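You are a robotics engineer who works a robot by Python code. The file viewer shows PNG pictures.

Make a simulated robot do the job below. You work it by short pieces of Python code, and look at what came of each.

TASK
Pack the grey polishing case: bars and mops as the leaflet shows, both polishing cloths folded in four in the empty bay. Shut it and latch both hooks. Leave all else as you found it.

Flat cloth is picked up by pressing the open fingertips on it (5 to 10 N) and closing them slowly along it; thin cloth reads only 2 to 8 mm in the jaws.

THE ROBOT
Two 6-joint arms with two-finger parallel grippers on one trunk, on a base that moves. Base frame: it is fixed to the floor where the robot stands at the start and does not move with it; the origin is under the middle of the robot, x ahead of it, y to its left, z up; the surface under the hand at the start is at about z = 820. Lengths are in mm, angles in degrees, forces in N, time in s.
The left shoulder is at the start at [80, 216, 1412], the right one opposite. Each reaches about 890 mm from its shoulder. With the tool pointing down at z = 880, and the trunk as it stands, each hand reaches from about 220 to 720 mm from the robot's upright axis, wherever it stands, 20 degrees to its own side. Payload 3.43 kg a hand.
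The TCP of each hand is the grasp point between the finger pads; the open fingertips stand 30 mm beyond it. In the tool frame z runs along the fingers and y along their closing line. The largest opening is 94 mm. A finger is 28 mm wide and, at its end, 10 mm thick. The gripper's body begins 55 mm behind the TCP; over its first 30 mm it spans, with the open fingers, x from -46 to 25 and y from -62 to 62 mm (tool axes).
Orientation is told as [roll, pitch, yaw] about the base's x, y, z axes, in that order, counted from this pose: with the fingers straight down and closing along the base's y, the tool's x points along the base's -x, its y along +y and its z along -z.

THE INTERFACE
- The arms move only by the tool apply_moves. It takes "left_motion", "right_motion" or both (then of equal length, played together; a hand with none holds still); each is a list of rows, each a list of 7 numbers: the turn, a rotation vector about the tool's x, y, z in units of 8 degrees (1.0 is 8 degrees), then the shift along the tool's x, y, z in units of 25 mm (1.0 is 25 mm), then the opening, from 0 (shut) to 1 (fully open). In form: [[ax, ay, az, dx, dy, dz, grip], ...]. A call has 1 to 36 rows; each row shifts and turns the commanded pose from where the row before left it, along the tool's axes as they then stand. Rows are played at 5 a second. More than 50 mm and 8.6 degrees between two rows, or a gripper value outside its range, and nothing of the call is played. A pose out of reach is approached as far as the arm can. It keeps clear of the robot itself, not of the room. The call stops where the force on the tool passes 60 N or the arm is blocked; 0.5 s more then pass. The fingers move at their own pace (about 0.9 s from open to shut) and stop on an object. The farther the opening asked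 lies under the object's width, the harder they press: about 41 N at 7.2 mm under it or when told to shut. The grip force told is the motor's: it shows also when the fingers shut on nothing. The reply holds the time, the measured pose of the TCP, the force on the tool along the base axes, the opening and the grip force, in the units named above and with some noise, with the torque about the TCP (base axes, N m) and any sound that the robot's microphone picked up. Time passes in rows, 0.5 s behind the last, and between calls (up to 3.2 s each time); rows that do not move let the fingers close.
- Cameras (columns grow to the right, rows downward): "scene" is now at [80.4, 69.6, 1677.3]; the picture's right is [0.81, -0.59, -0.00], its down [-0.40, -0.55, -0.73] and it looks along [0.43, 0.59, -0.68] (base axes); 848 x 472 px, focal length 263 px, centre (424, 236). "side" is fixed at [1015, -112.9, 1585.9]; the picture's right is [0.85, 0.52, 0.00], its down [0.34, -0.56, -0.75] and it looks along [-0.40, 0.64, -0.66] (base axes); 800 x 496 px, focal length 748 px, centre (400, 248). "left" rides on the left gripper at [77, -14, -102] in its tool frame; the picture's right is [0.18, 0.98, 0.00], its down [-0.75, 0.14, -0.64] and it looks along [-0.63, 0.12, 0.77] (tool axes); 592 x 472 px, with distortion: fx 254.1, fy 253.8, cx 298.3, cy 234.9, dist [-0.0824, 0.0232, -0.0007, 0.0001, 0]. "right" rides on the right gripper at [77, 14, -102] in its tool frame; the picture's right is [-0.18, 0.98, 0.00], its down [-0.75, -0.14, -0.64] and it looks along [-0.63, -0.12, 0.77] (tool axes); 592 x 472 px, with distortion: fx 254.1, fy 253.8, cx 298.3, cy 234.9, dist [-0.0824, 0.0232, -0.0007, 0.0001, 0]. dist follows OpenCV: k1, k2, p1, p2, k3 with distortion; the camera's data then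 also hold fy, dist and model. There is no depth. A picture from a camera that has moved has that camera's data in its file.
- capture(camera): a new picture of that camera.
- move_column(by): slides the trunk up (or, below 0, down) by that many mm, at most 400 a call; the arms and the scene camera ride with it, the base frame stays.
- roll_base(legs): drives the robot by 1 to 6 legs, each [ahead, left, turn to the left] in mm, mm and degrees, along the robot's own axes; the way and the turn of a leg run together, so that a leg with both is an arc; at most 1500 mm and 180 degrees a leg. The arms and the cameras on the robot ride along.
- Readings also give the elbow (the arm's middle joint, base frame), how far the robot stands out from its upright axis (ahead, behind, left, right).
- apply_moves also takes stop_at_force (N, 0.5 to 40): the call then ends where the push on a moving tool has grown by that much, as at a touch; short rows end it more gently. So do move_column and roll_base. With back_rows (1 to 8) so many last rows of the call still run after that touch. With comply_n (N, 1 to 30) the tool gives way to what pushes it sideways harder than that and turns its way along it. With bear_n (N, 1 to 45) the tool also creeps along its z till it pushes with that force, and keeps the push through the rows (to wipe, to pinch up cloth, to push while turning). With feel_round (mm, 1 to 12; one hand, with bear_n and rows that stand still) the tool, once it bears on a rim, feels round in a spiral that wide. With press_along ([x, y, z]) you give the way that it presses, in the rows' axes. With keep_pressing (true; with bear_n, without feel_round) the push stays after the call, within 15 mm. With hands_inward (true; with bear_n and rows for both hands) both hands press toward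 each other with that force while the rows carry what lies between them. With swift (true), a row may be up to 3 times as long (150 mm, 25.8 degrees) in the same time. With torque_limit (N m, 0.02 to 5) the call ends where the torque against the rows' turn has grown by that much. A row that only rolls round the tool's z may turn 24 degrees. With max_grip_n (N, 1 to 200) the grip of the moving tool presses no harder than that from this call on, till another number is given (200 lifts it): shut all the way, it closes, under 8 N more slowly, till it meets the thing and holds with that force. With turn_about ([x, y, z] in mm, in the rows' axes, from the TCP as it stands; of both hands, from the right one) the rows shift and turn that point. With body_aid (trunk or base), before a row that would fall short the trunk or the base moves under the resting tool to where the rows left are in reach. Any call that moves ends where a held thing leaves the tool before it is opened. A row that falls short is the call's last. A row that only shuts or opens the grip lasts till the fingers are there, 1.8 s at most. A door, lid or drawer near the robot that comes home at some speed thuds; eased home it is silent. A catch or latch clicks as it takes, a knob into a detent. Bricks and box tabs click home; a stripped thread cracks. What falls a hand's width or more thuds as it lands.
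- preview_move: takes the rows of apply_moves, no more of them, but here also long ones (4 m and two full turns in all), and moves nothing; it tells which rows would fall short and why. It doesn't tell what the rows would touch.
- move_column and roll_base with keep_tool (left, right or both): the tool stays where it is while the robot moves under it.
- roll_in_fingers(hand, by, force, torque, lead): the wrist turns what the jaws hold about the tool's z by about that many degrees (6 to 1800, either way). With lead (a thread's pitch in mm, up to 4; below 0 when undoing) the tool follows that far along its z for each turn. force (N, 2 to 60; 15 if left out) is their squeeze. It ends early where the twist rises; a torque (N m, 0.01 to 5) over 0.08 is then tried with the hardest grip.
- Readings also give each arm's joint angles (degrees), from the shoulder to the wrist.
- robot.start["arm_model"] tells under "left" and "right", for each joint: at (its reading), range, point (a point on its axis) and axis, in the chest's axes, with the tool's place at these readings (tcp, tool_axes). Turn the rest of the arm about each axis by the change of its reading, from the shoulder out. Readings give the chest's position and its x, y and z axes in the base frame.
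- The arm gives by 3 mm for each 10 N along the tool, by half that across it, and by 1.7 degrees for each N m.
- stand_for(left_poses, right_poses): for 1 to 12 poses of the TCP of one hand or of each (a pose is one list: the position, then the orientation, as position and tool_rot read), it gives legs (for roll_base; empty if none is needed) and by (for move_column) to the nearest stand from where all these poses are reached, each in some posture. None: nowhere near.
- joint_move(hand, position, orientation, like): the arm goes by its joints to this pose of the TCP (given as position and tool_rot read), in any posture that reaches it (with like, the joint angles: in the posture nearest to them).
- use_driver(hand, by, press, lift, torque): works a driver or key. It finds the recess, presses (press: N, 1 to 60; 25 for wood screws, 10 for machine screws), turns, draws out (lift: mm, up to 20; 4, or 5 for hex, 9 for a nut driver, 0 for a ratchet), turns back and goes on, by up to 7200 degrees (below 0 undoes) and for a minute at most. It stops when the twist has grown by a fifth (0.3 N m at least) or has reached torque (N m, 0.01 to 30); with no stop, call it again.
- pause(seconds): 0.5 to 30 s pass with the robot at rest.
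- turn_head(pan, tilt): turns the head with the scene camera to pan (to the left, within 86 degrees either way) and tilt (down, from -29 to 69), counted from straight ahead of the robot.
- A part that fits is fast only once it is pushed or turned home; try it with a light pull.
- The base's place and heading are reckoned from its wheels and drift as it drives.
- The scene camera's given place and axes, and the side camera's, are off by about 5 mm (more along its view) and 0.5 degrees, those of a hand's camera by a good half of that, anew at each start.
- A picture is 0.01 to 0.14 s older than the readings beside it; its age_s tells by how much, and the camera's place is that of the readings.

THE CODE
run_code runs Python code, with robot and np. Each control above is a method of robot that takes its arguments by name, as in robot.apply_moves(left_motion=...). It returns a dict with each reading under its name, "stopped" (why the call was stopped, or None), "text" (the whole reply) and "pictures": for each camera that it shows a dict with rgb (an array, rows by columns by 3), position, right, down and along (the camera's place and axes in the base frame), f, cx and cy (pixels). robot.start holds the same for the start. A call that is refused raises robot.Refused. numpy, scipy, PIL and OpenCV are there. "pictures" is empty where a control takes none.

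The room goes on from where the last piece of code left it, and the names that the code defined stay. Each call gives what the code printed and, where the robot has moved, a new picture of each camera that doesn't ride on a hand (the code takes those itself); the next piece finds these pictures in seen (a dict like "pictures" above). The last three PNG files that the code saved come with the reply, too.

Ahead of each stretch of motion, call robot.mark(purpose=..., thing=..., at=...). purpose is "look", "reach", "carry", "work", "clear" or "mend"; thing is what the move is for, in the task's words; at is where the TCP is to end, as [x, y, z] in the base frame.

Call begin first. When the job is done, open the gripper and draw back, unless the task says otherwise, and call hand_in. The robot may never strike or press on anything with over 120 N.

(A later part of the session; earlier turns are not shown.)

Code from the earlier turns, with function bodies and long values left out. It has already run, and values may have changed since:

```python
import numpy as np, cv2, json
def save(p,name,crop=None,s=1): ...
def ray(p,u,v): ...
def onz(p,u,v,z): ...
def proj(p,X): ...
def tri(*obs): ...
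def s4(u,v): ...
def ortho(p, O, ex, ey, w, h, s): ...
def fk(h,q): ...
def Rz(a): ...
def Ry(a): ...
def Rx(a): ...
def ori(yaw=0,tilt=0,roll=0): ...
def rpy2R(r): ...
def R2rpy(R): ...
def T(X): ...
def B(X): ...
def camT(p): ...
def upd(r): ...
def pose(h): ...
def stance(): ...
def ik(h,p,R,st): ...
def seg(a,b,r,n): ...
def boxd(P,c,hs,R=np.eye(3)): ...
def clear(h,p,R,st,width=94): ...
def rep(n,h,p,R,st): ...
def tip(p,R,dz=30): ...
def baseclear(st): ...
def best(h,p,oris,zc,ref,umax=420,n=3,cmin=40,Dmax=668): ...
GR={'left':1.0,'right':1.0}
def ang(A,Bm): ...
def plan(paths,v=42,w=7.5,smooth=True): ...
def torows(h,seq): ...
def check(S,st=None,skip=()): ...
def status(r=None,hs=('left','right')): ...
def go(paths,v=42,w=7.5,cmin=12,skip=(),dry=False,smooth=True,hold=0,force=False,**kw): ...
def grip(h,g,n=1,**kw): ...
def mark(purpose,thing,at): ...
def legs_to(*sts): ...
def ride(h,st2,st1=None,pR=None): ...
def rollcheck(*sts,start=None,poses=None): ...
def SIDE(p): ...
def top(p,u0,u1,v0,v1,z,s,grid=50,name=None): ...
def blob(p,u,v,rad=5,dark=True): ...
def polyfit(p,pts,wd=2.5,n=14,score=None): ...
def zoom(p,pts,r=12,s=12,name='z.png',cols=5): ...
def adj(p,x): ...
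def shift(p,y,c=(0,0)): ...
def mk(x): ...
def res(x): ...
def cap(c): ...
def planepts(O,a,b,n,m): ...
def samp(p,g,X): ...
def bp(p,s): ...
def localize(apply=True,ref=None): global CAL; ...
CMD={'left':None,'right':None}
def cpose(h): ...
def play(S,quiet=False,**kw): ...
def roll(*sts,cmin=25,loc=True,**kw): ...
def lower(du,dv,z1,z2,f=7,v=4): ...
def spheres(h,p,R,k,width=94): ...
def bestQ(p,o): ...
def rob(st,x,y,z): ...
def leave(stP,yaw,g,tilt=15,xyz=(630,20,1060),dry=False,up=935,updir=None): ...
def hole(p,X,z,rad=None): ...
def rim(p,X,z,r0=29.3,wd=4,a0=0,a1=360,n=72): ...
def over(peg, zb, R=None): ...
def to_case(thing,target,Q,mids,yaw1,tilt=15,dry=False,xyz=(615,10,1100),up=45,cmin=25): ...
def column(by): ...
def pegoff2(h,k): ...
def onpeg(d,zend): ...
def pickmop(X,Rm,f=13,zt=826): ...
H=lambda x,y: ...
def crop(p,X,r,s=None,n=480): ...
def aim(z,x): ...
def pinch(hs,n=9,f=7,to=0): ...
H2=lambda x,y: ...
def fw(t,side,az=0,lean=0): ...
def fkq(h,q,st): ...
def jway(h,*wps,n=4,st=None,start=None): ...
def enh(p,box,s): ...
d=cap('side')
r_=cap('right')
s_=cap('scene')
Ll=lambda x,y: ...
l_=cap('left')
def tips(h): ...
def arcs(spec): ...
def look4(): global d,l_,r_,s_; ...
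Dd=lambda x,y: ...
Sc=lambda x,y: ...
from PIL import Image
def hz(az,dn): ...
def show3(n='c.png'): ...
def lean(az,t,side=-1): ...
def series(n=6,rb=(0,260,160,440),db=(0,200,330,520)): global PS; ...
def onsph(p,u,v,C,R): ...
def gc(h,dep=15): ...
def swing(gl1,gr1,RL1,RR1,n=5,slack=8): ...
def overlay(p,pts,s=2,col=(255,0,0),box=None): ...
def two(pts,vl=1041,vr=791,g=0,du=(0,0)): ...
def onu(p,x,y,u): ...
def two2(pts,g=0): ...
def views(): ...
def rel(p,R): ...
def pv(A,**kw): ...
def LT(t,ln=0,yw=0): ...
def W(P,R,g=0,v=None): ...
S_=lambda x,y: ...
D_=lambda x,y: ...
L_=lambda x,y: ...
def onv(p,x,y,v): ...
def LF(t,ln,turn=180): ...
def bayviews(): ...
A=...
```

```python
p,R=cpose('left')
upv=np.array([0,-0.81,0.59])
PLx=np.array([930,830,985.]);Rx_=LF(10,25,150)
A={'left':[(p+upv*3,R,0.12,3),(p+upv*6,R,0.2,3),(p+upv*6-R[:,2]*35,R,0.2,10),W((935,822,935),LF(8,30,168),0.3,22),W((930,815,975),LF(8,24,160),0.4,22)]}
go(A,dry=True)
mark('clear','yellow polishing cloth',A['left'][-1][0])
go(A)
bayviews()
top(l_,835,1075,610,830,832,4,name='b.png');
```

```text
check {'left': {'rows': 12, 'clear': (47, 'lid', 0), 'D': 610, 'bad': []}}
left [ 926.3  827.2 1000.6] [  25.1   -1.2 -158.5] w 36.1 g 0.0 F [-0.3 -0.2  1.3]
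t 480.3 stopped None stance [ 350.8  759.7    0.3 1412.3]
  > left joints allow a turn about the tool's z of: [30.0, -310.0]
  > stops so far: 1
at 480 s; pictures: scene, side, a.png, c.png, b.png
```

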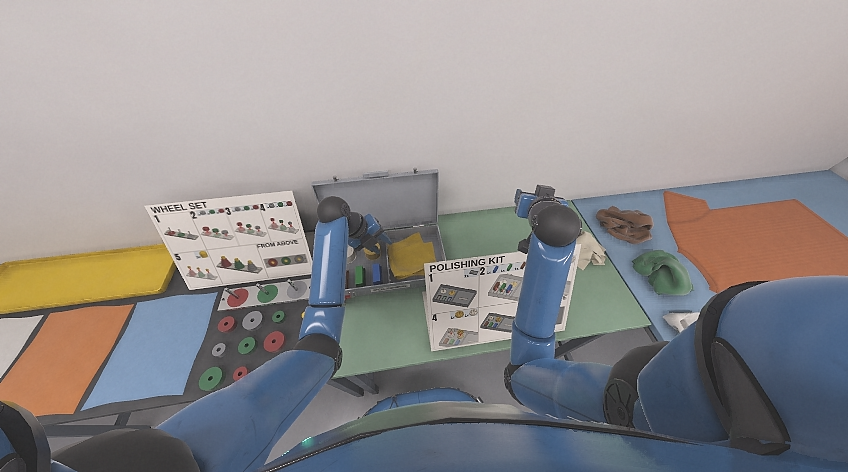

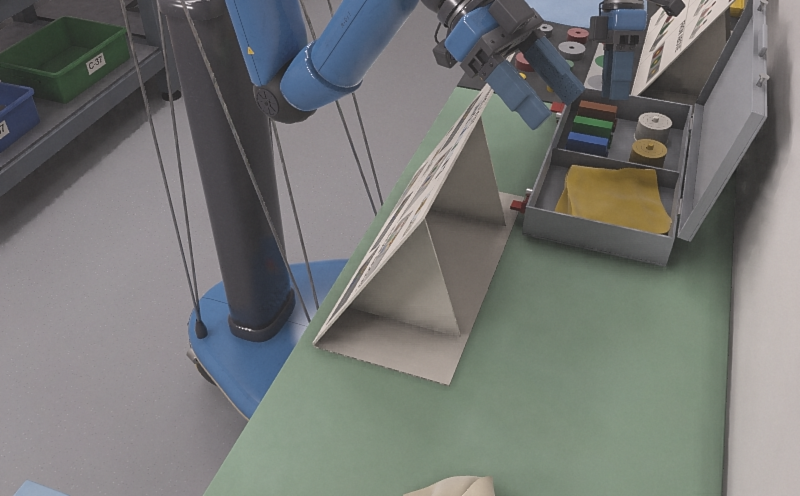

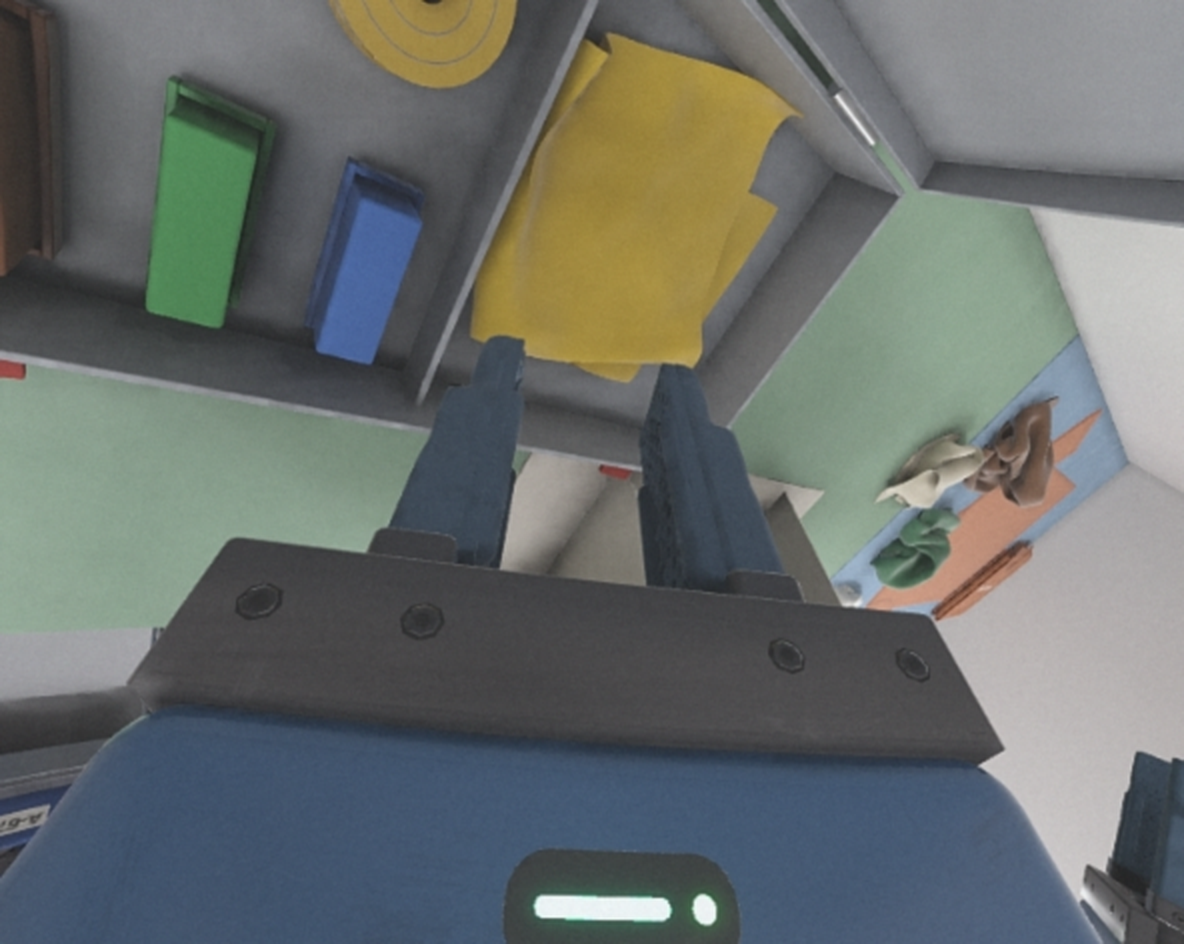

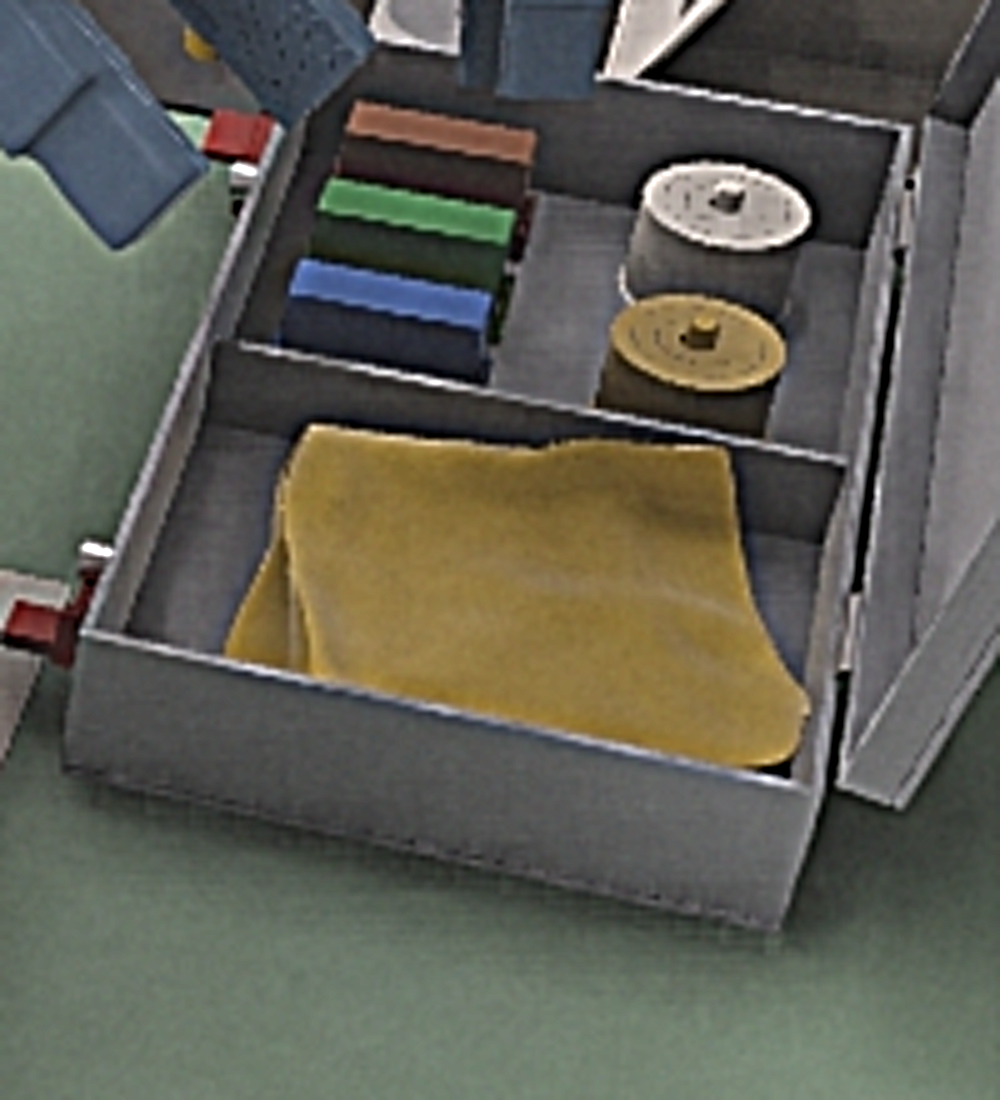

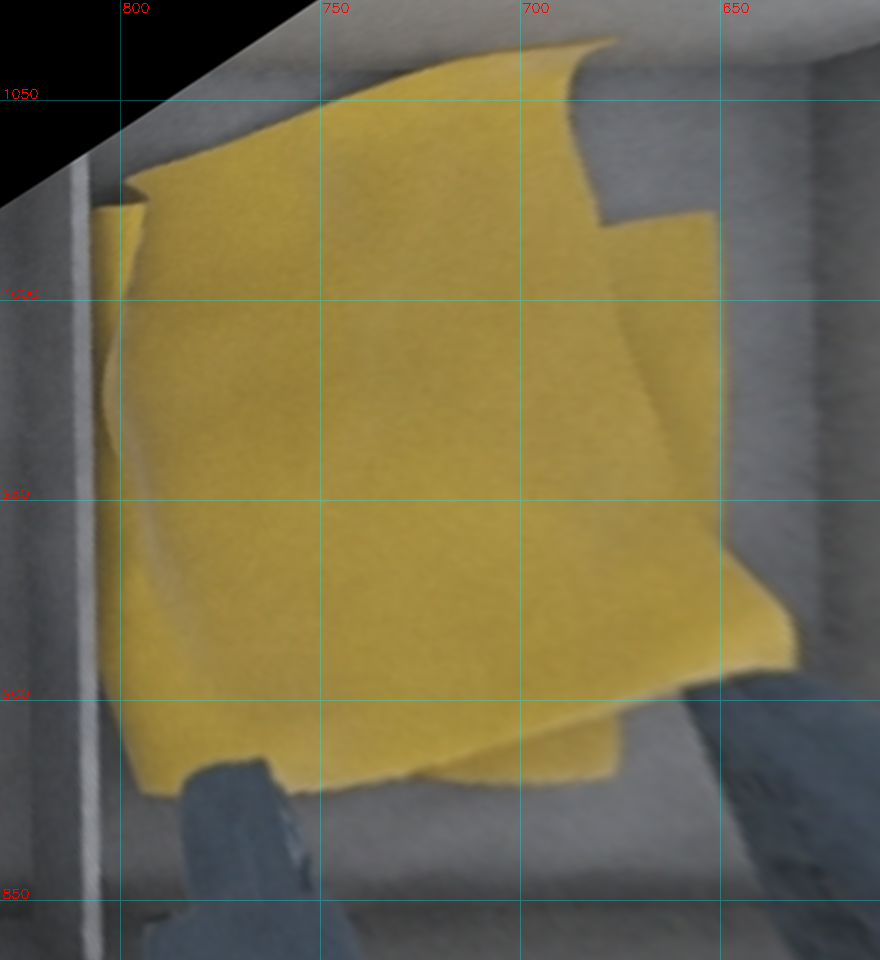

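```python
st=stance()
RLr=hz(-50,0);PLr=tip(rob(st,395,130,945),RLr)
rep('L','left',PLr,RLr,st)
A={'left':[W((880,860,1000),LF(20,28,150),0.5)]};A['left']+=jway('left',(PLr,RLr,0.9),n=6,start=A['left'][-1])
go(A,dry=True);print(pv(A))
print([np.round(w[0]) for w in A['left']])
Sa=np.array([215,720,3,1412.]);Sb=np.array([205,330,15,1412.])
print(rollcheck(Sa,Sb,poses={'left':(PLr,RLr),'right':cpose('right')}))
for yw in (0,45,-45,90):
    R=ori(yw,0);rep('R%d'%yw,'right',np.array([850,120,852.]),R,Sb)
```

```text
L left ok D505 [ 30. -23.   0.  98.  93. -81.  75.] [('leaflet', 144), ('leafsup', 228)]
check {'left': {'rows': 41, 'clear': (106, 'lid', 0), 'D': 512, 'bad': []}}
Traceback (most recent call last):
  File "code146", line 5, in <module>
    go(A,dry=True);print(pv(A))
                         ~~^^^
  File "code128", line 2, in pv
    S=plan(A,**kw);r=robot.preview_move(**{h+'_motion':torows(h,S[h]) for h in S});return r['text']
                     ~~~~~~~~~~~~~~~~~~^^^^^^^^^^^^^^^^^^^^^^^^^^^^^^^^^^^^^^^^^^^
Refused: the rows must be a list of 1 to 36 entries
at 480 s; pictures: none, as the robot has not moved
```

```python
R0=LT(18,15)@Rz(45);PL0=tip(rob(st,385,175,955),R0)
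rep('L','left',PL0,R0,st)
A={'left':jway('left',(PL0,R0,0.8),n=5)}
go(A,dry=True,w=8.3);print(pv(A,w=8.3))
print([np.round(w[0]) for w in A['left']])
Sa=np.array([215,700,3,1412.]);Sb=np.array([205,330,15,1412.])
print(rollcheck(Sa,Sb,poses={'left':(PL0,R0),'right':cpose('right')}))
for yw in (0,45,-45,90):
    R=ori(yw,0);rep('R%d'%yw,'right',np.array([850,120,852.]),R,Sb)
```

```text
L left ok D336 [   4.  -16.    0.  134.   16. -100.  -42.] [('leaflet', 176), ('leaflet2', 235)]
check {'left': {'rows': 16, 'clear': (101, 'lid', 0), 'D': 520, 'bad': []}}
every row is in reach
[array([891., 857., 986.]), array([853., 885., 975.]), array([812., 908., 971.]), array([769., 928., 974.]), array([726., 944., 983.])]
{'base': 33, 'left': (116, 'leaflet'), 'right': (67, 'leaflet')}
R0 right ok D624 [ 18.  27.   0.  61.  -0. -88.  -3.] [('leaflet', 124), ('leafsup', 190)]
R45 right ok D624 [ 18.  27.   0.  61.  -0. -88. -48.] [('leaflet', 124), ('leafsup', 182)]
R-45 right ok D624 [ 18.  27.   0.  61.  -0. -88.  42.] [('leaflet', 97), ('leafsup', 160)]
R90 right ok D624 [ 18.  27.   0.  61.  -0. -88. -93.] [('leaflet', 124), ('leafsup', 206)]
at 480 s; pictures: scene, side
```

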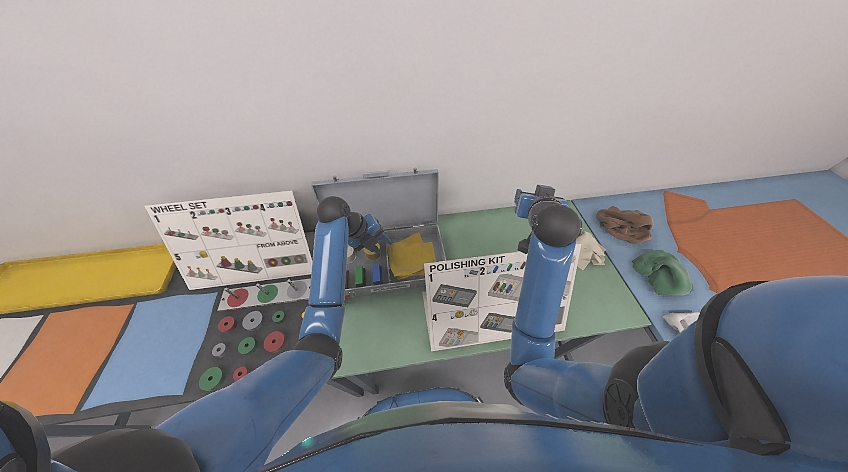

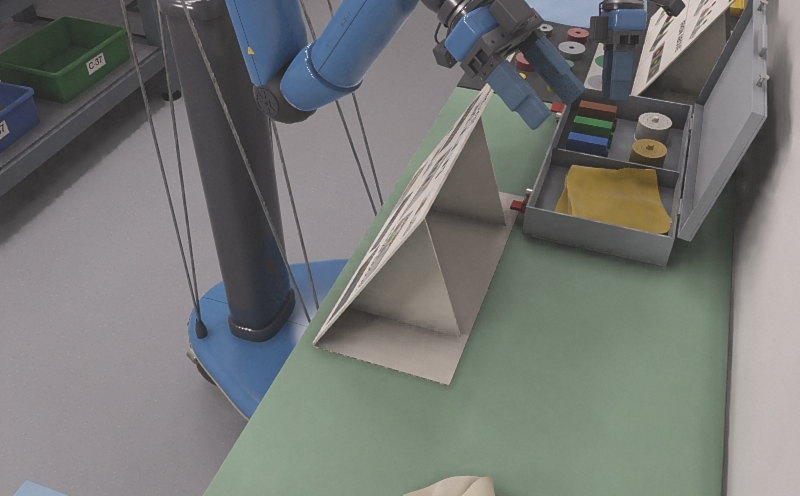

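```python
Sb=np.array([220,330,15,1412.])
c1=rollcheck(Sb,poses={'left':(PL0,R0),'right':cpose('right')});print(c1)
mark('clear','yellow polishing cloth',PL0)
go(A,w=8.3)
mark('reach','cream polishing cloth',np.array([810,130,1185.]))
if c1['left'][0]>=45 and c1['base']>=28: roll(Sb)
else: roll(Sa,Sb)
look4()
Image.fromarray(r_['rgb']).resize((1184,944),Image.LANCZOS).save('a.png')
top(s_,780,1020,-20,220,825,4,name='b.png');
```

```text
{'base': 33, 'left': (68, 'leaflet'), 'right': (67, 'leaflet')}
left [725.4 944.  981.1] [  1.8 -23.2 -43.1] w 75.8 g 0.0 F [-1.2 -0.2  2.2]
t 484.0 stopped None stance [ 350.5  759.8    0.3 1412.3]
  > left joints allow a turn about the tool's z of: [130.0, -210.0]
  > stops so far: 1
rollcheck {'base': 33, 'left': (66, 'leaflet'), 'right': (68, 'leaflet')}
drift [3.53, 4.51, -0.47] corr 0.89
left [531.5 610.5 980.7] [  1.8 -23.3 -27.7] w 75.8 g 0.0 F [-0.4 -0.1  1.9]
right [ 812.3  145.6 1185.2] [ -0.2 -57.9  -4.8] w 56.3 g 0.0 F [ 2.5 -0.1 -2. ]
t 487.6 stopped None stance [ 218.9  334.    15.7 1412.3]
  > stops so far: 1
at 488 s; pictures: scene, side, a.png, b.png
```

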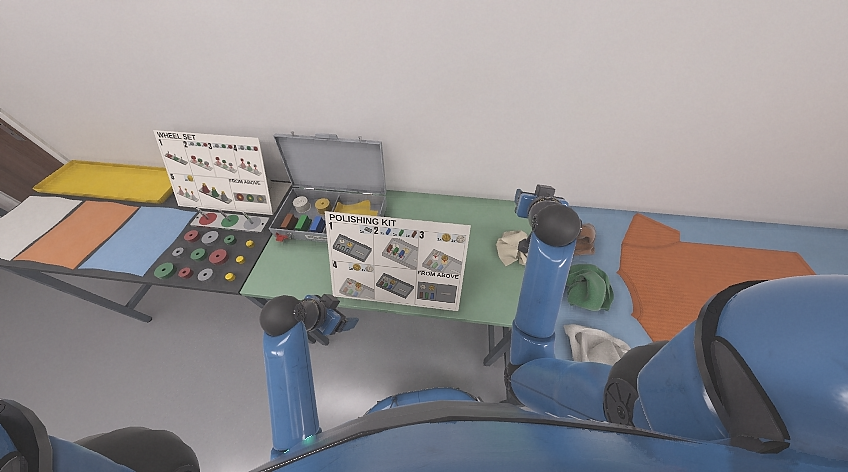

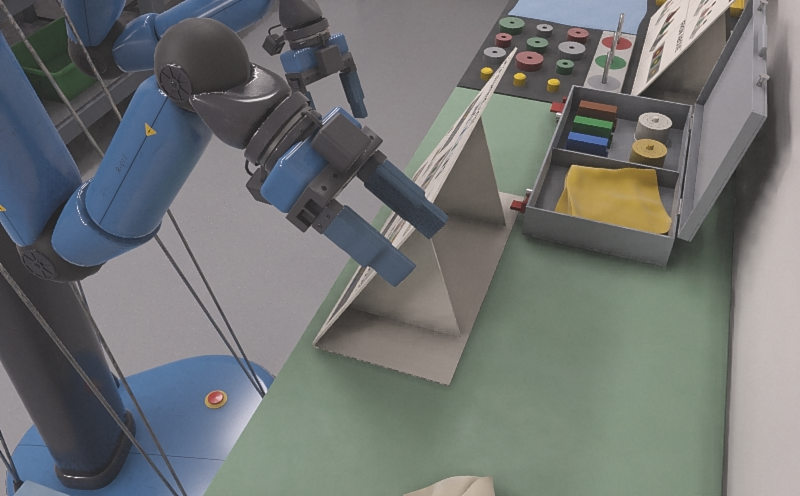

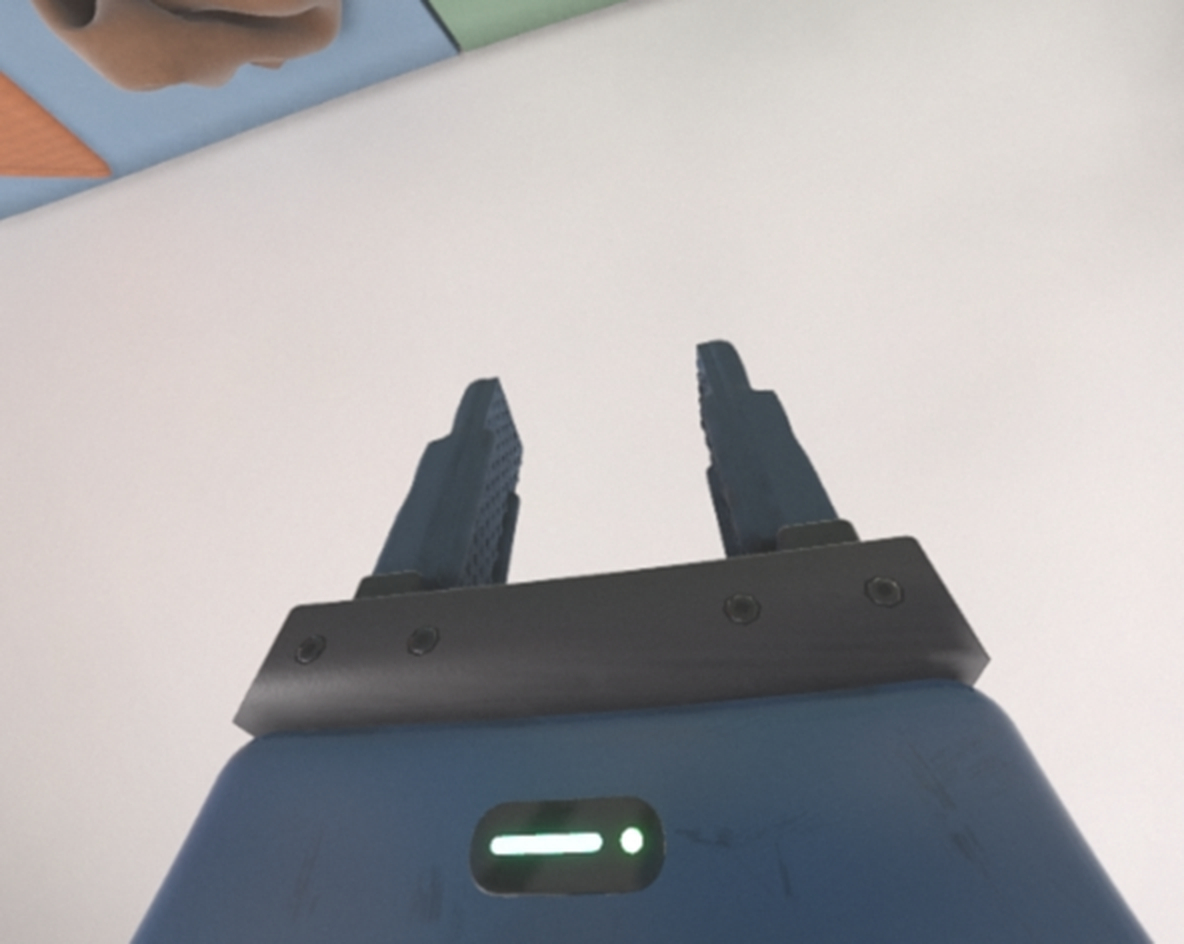

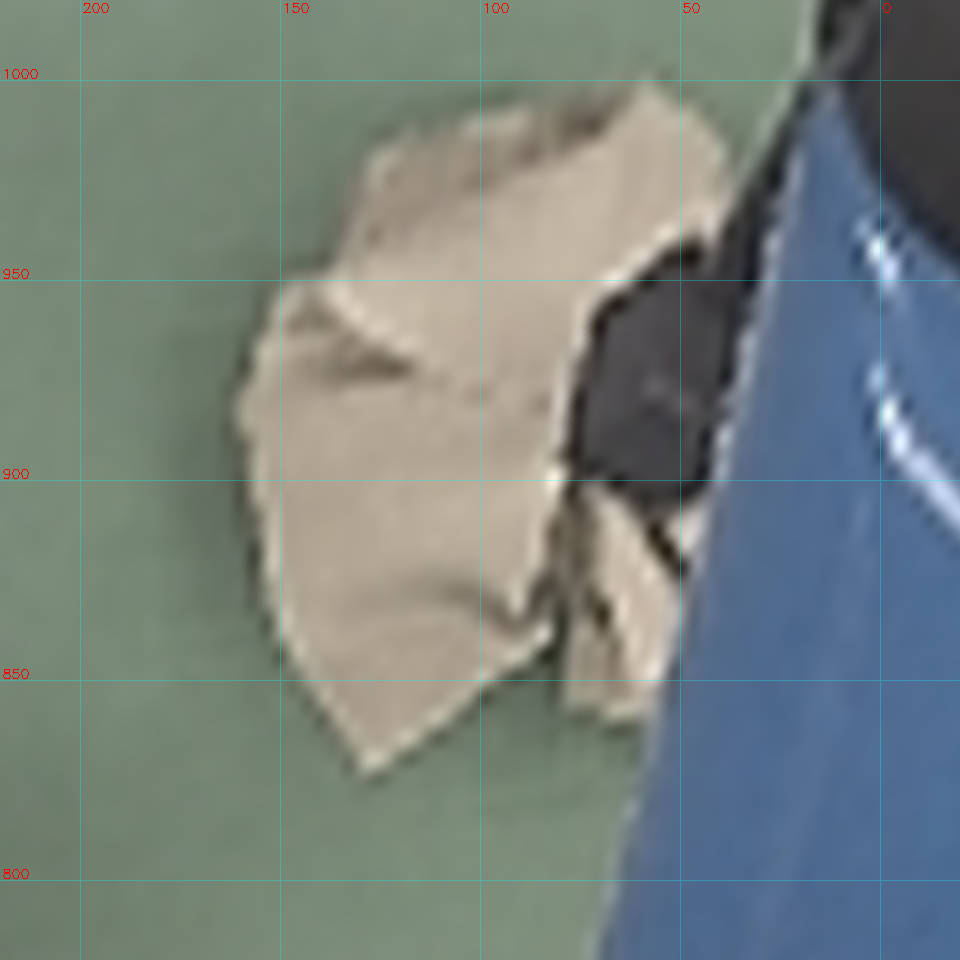

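```python
st=stance()
RR=ori(-8,0);PR=np.array([866,121,945.])
RLr=hz(-50+st[2],0);PLr=tip(rob(st,395,130,945),RLr)
A={'right':jway('right',(PR,RR,0.5),n=5),'left':jway('left',(PLr,RLr,0.9),n=5)}
go(A,dry=True,w=8.3);print(pv(A,w=8.3))
print([np.round(w[0]) for w in A['right']],[np.round(w[0]) for w in A['left']])
```

```text
check {'right': {'rows': 24, 'clear': (94, 'leaflet', 9), 'D': 576, 'bad': []}, 'left': {'rows': 24, 'clear': (89, 'leaflet', 23), 'D': 504, 'bad': []}, 'arms': 323}
left hand would fall short: row 19, 20, 21, 22, 23 (row 19: the arm would meet the robot's body; short by 3.0 mm and 8.0 degrees; the last pose is in reach with the trunk moved by -700.0 mm; with body_aid the robot looks for a place from which the rows are in reach)
[array([ 844.,  142., 1127.]), array([ 865.,  137., 1072.]), array([ 875.,  132., 1022.]), array([875., 126., 980.]), array([866., 121., 945.])] [array([532., 584., 953.]), array([533., 563., 940.]), array([536., 553., 937.]), array([540., 559., 941.]), array([539., 583., 945.])]
at 488 s; pictures: scene, side
```

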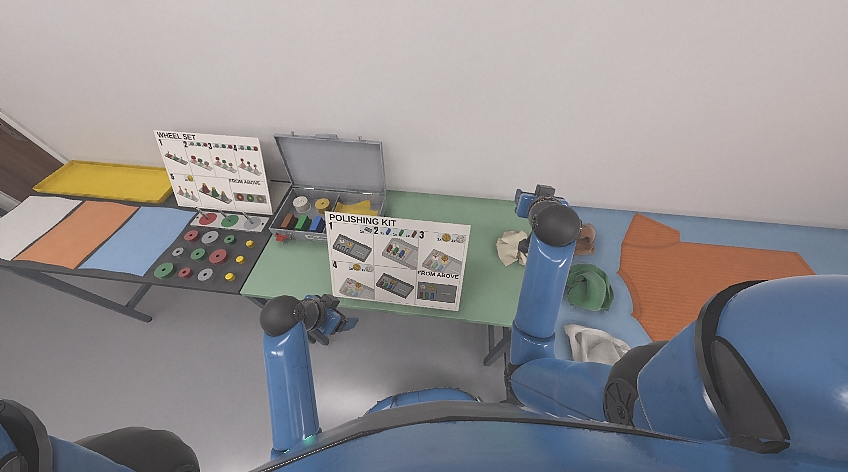

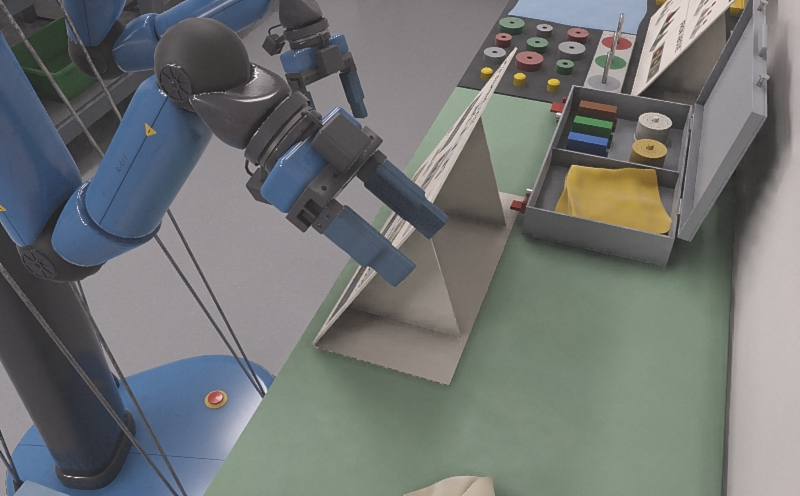

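```python
RLr=hz(-58+st[2],0);PLr=tip(rob(st,425,125,950),RLr)
A={'right':jway('right',(PR,RR,0.5),n=5),'left':jway('left',(PLr,RLr,0.9),n=5)}
go(A,dry=True,w=8.3);t=pv(A,w=8.3);print(t)
if t.startswith('every'):
    mark('reach','cream polishing cloth',PR)
    go(A,w=8.3)
    look4()
    Image.fromarray(r_['rgb']).resize((1184,944),Image.LANCZOS).save('a.png')
    top(r_,780,1020,-20,220,825,4,name='b.png');
```

```text
check {'right': {'rows': 24, 'clear': (94, 'leaflet', 9), 'D': 576, 'bad': []}, 'left': {'rows': 24, 'clear': (60, 'leaflet', 23), 'D': 524, 'bad': []}, 'arms': 326}
every row is in reach
right [865.8 119.9 944.9] [ 0.2 -0.1 -7.9] w 47.3 g 0.0 F [1.6 1.1 0.2]
left [572.3 588.2 950.6] [  76.3   89.8 -146.3] w 84.8 g 0.0 F [ 0.2 -2.8  5. ]
t 492.8 stopped None stance [ 219.   332.4   15.7 1412.3]
  > left joints allow a turn about the tool's z of: [250.0, -90.0]
  > right joints allow a turn about the tool's z of: [160.0, -170.0]
  > stops so far: 1
at 493 s; pictures: scene, side, a.png, b.png
```

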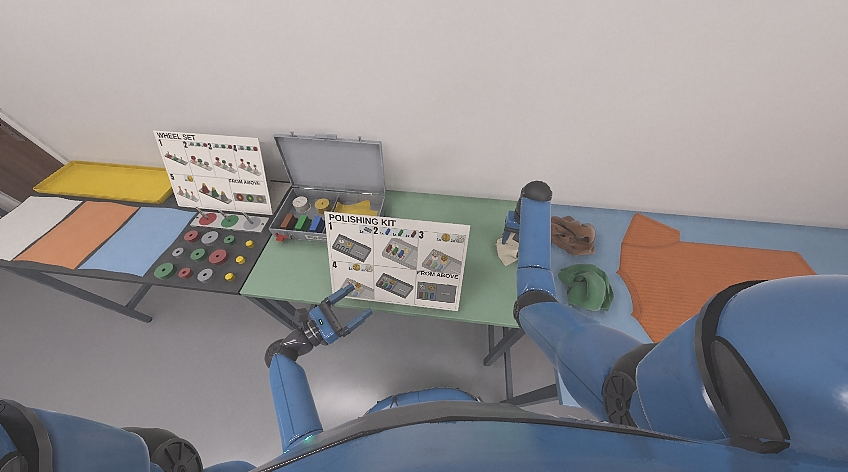

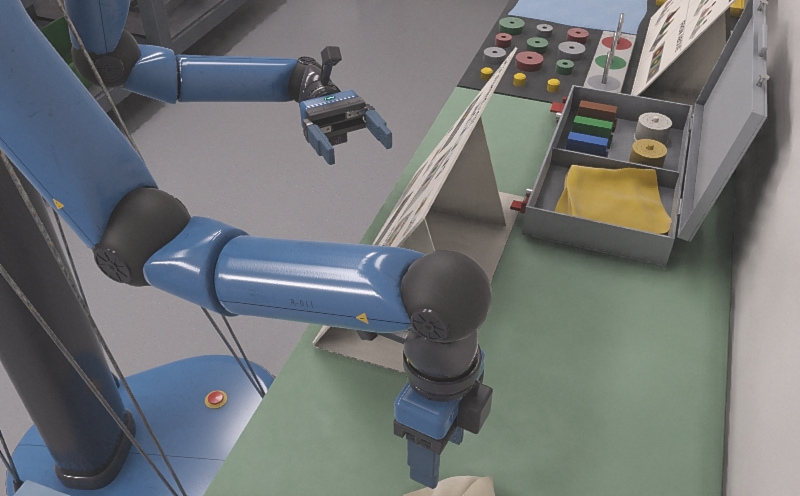

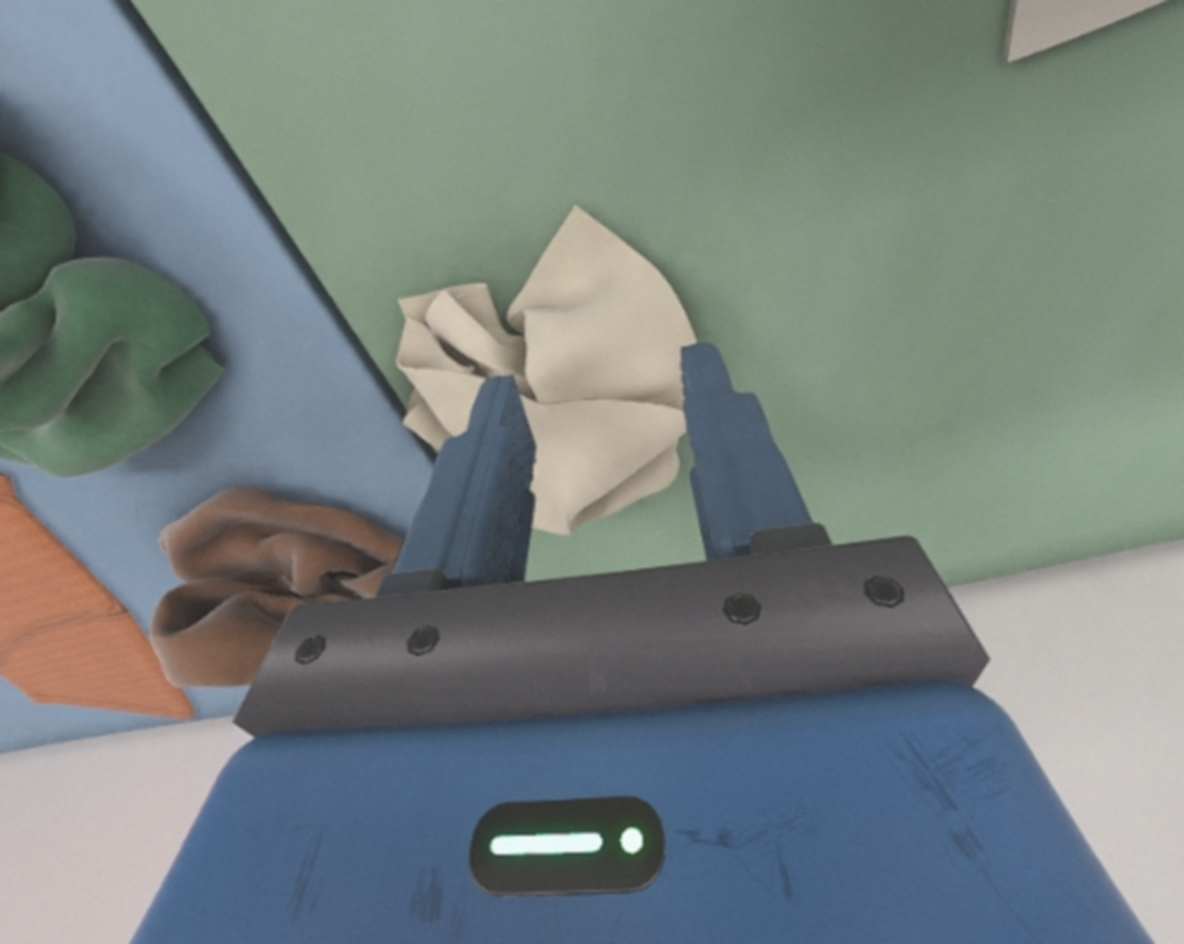

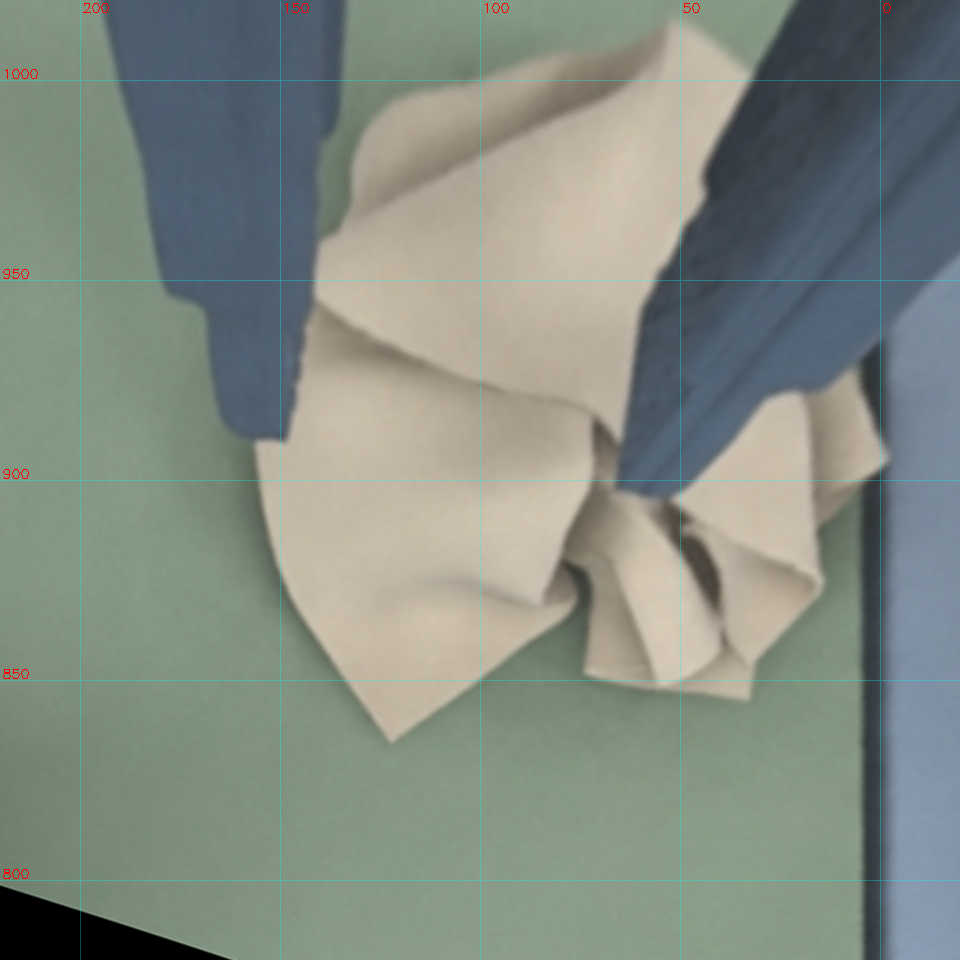

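```python
def pinch2(h,n=8,f=8,to=0.16):
    rows=[[0,0,0,0,0,0,GR[h]]]*2+[[0,0,0,0,0,0,float(g)] for g in np.linspace(GR[h],to,n+1)[1:]]
    r=upd(robot.apply_moves(**{h+'_motion':rows},bear_n=f));GR[h]=to;CMD[h]=None;status(r,[h])
    r=upd(robot.apply_moves(**{h+'_motion':[[0,0,0,0,0,0,0]]*2}));GR[h]=0;CMD[h]=None;status(r,[h]);return r
RR=ori(-98,0);P=np.array([880,117,856.])
mark('reach','cream polishing cloth',P)
go({'right':[(np.array([874,119,915.]),ori(-60,0),0.5),(P+[0,0,30],RR,0.5),(P,RR,0.5,10)]},w=8.3)
r=pinch2('right',n=7)
look4()
Image.fromarray(r_['rgb']).resize((1184,944),Image.LANCZOS).save('a.png')
```

```text
right [880.3 115.9 857.6] [  0.1   0.  -97.9] w 47.3 g 0.2 F [0.2 0.7 3.3]
t 496.2 stopped None stance [ 218.3  332.3   15.7 1412.4]
  > right joints allow a turn about the tool's z of: [70.0, -260.0]
  > stops so far: 1
right [881.9 116.  855.8] [  0.6  -0.1 -97.9] w 14.6 g 3.7 F [-1.3  0.2  1.7]
t 500.1 stopped stopped in row 9 (right hand): the held thing left the tool; the commanded pose is now the measured one stance [ 218.5  332.3   15.7 1412.2]
  > right joints allow a turn about the tool's z of: [70.0, -260.0]
  > stops so far: 1
  > stopped in row 9 (right hand): the held thing left the tool; the commanded pose is now the measured one
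right [882.8 116.  855.9] [  0.3  -0.3 -97.9] w 6.0 g 29.5 F [-1.1 -0.4  1.6]
t 501.1 stopped None stance [ 218.4  332.4   15.7 1412.3]
  > right joints allow a turn about the tool's z of: [70.0, -260.0]
  > stops so far: 1
at 501 s; pictures: scene, side, a.png
```

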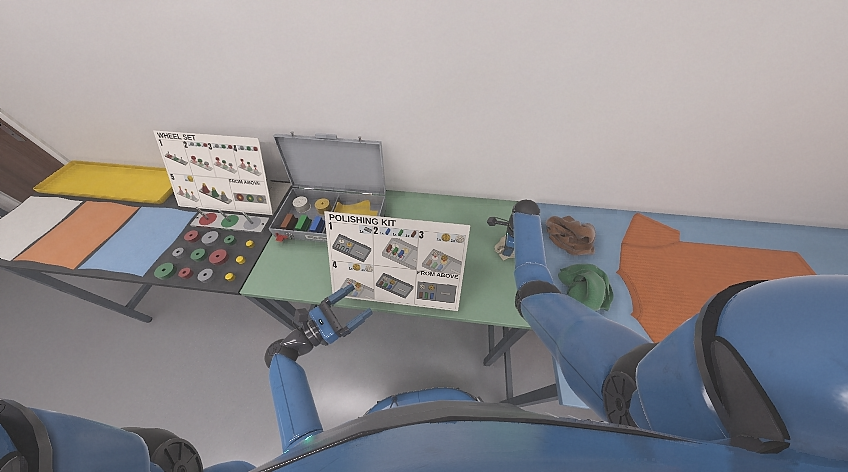

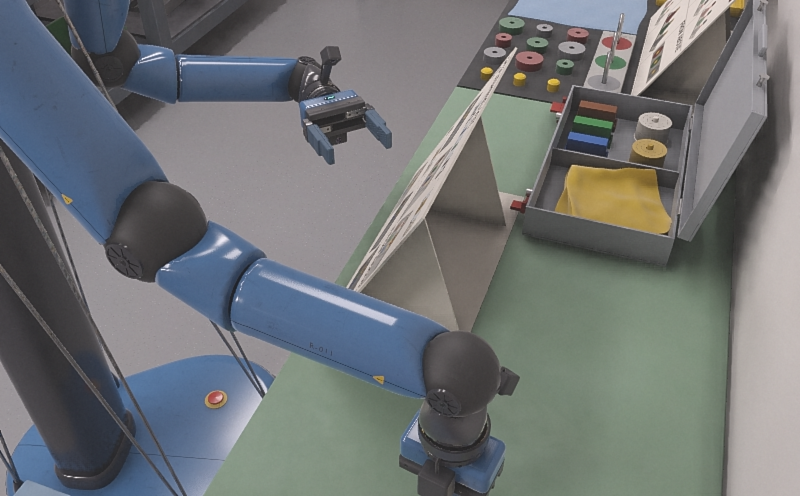

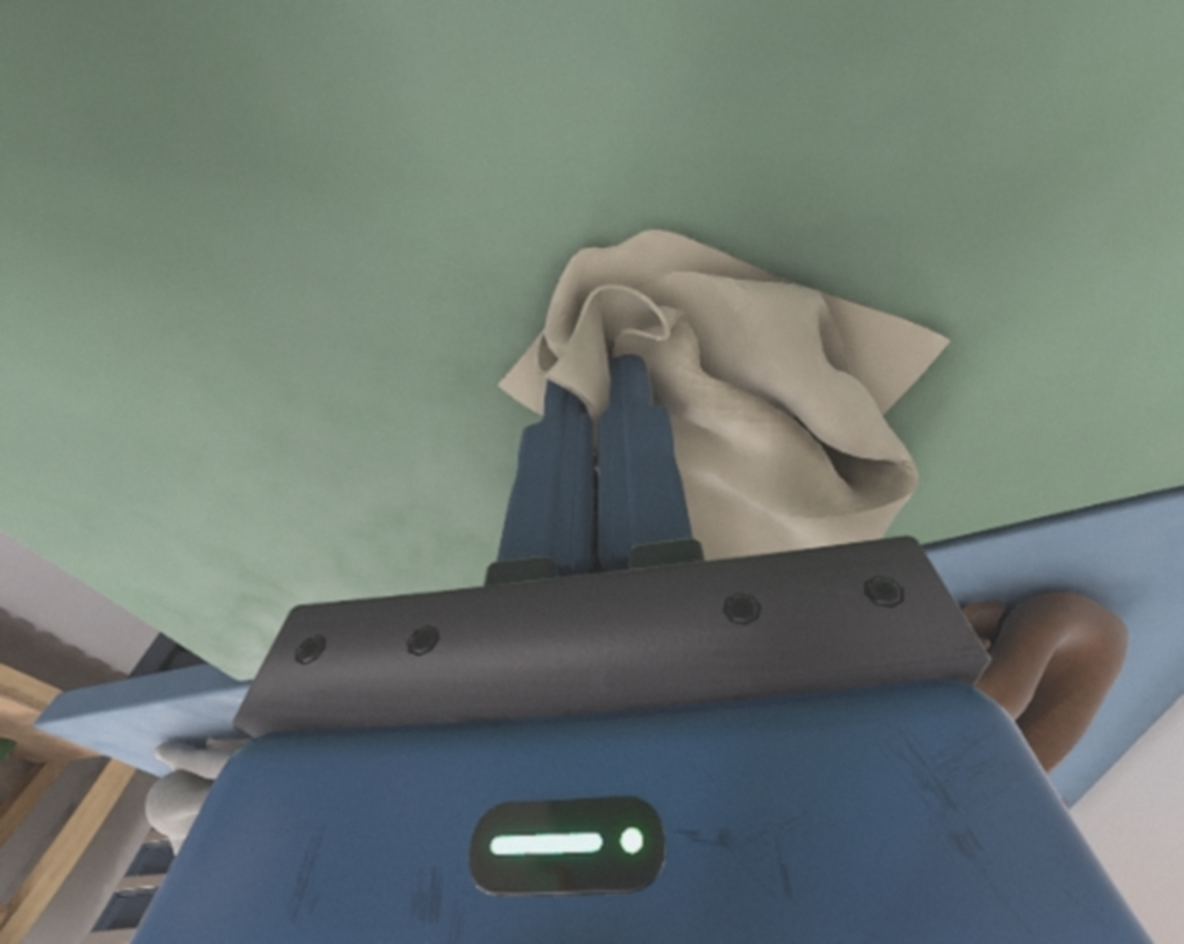

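```python
st=stance()
for t in (35,42,50):
    R=lean(-22+st[2],t);rep('R%d'%t,'right',tip(rob(st,525,-320,1205),R),R,st)
RH=lean(-22+st[2],48);PH=rob(st,525,-320,1205);print(PH)
A=arcs({'right':([np.array(q,float) for q in [(880,118,900),(868,124,990),(850,135,1090),(825,150,1165),PH]],RH,0)})
A['right']=[(np.array([881,117,885.]),cpose('right')[1],0,10)]+[w+(25,) for w in A['right']]
go(A,dry=True);print(pv(A))
Sa=np.array([55,400,3,1412.]);Sf=np.array([45,904,0,1412.])
print(rollcheck(Sa,Sf,poses={'left':cpose('left'),'right':(tip(PH,RH),RH)}))
```

```text
R35 right LIMIT D325 [  10.   27.    0.  136.   -9. -128.    5.] [('leaflet', 130), ('leafsup', 255)]
R42 right LIMIT D305 [   9.   22.    0.  140.  -10. -120.    5.] [('leaflet', 129), ('leafsup', 266)]
R50 right ok D286 [   8.   15.    0.  143.  -12. -109.    5.] [('leaflet', 128), ('leafsup', 271)]
[ 810.2  165.9 1205. ]
check {'right': {'rows': 22, 'clear': (36, 'leaflet', 10), 'D': 634, 'bad': []}}
every row is in reach
{'base': 120, 'left': (60, 'leaflet'), 'right': (156, 'leaflet')}
at 501 s; pictures: scene, side
```

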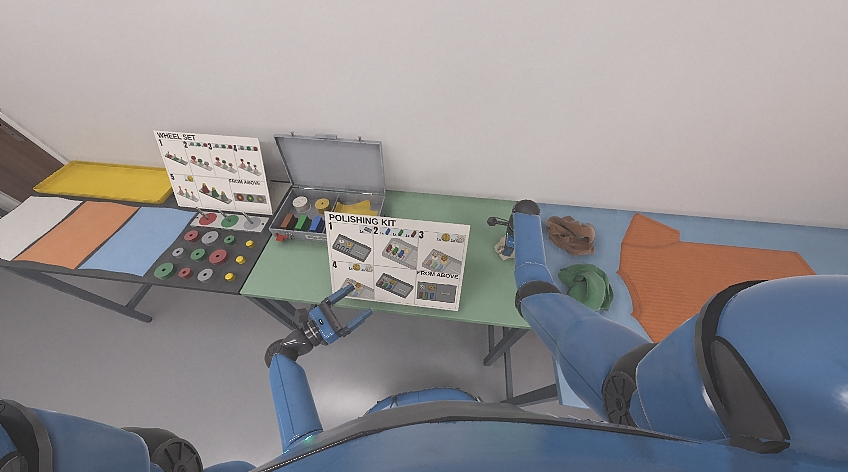

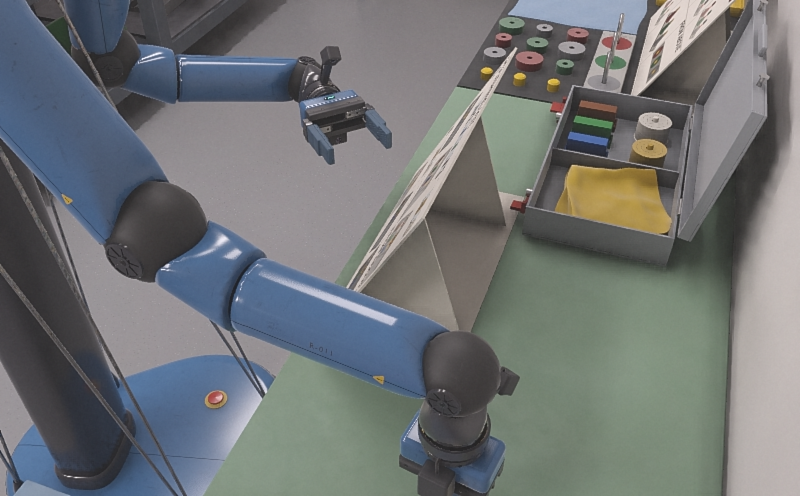

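```python
PH=rob(st,525,-335,1205)
A=arcs({'right':([np.array(q,float) for q in [(880,114,900),(868,112,990),(850,118,1090),(828,136,1165),PH]],RH,0)})
A['right']=[(np.array([881,116,885.]),cpose('right')[1],0,10)]+[w+(25,) for w in A['right']]
go(A,dry=True)
mark('carry','cream polishing cloth',A['right'][-1][0])
go(A)
show3()
```

```text
check {'right': {'rows': 22, 'clear': (47, 'leaflet', 9), 'D': 634, 'bad': []}}
right [ 791.1  152.6 1223.3] [  0.6 -48.1  -6.8] w 5.5 g 27.3 F [ 3.8 -2.  -3.6]
t 505.8 stopped None stance [ 218.8  332.3   15.7 1412.3]
  > right joints allow a turn about the tool's z of: [160.0, -170.0]
  > stops so far: 1
at 509 s; pictures: scene, side, c.png
```

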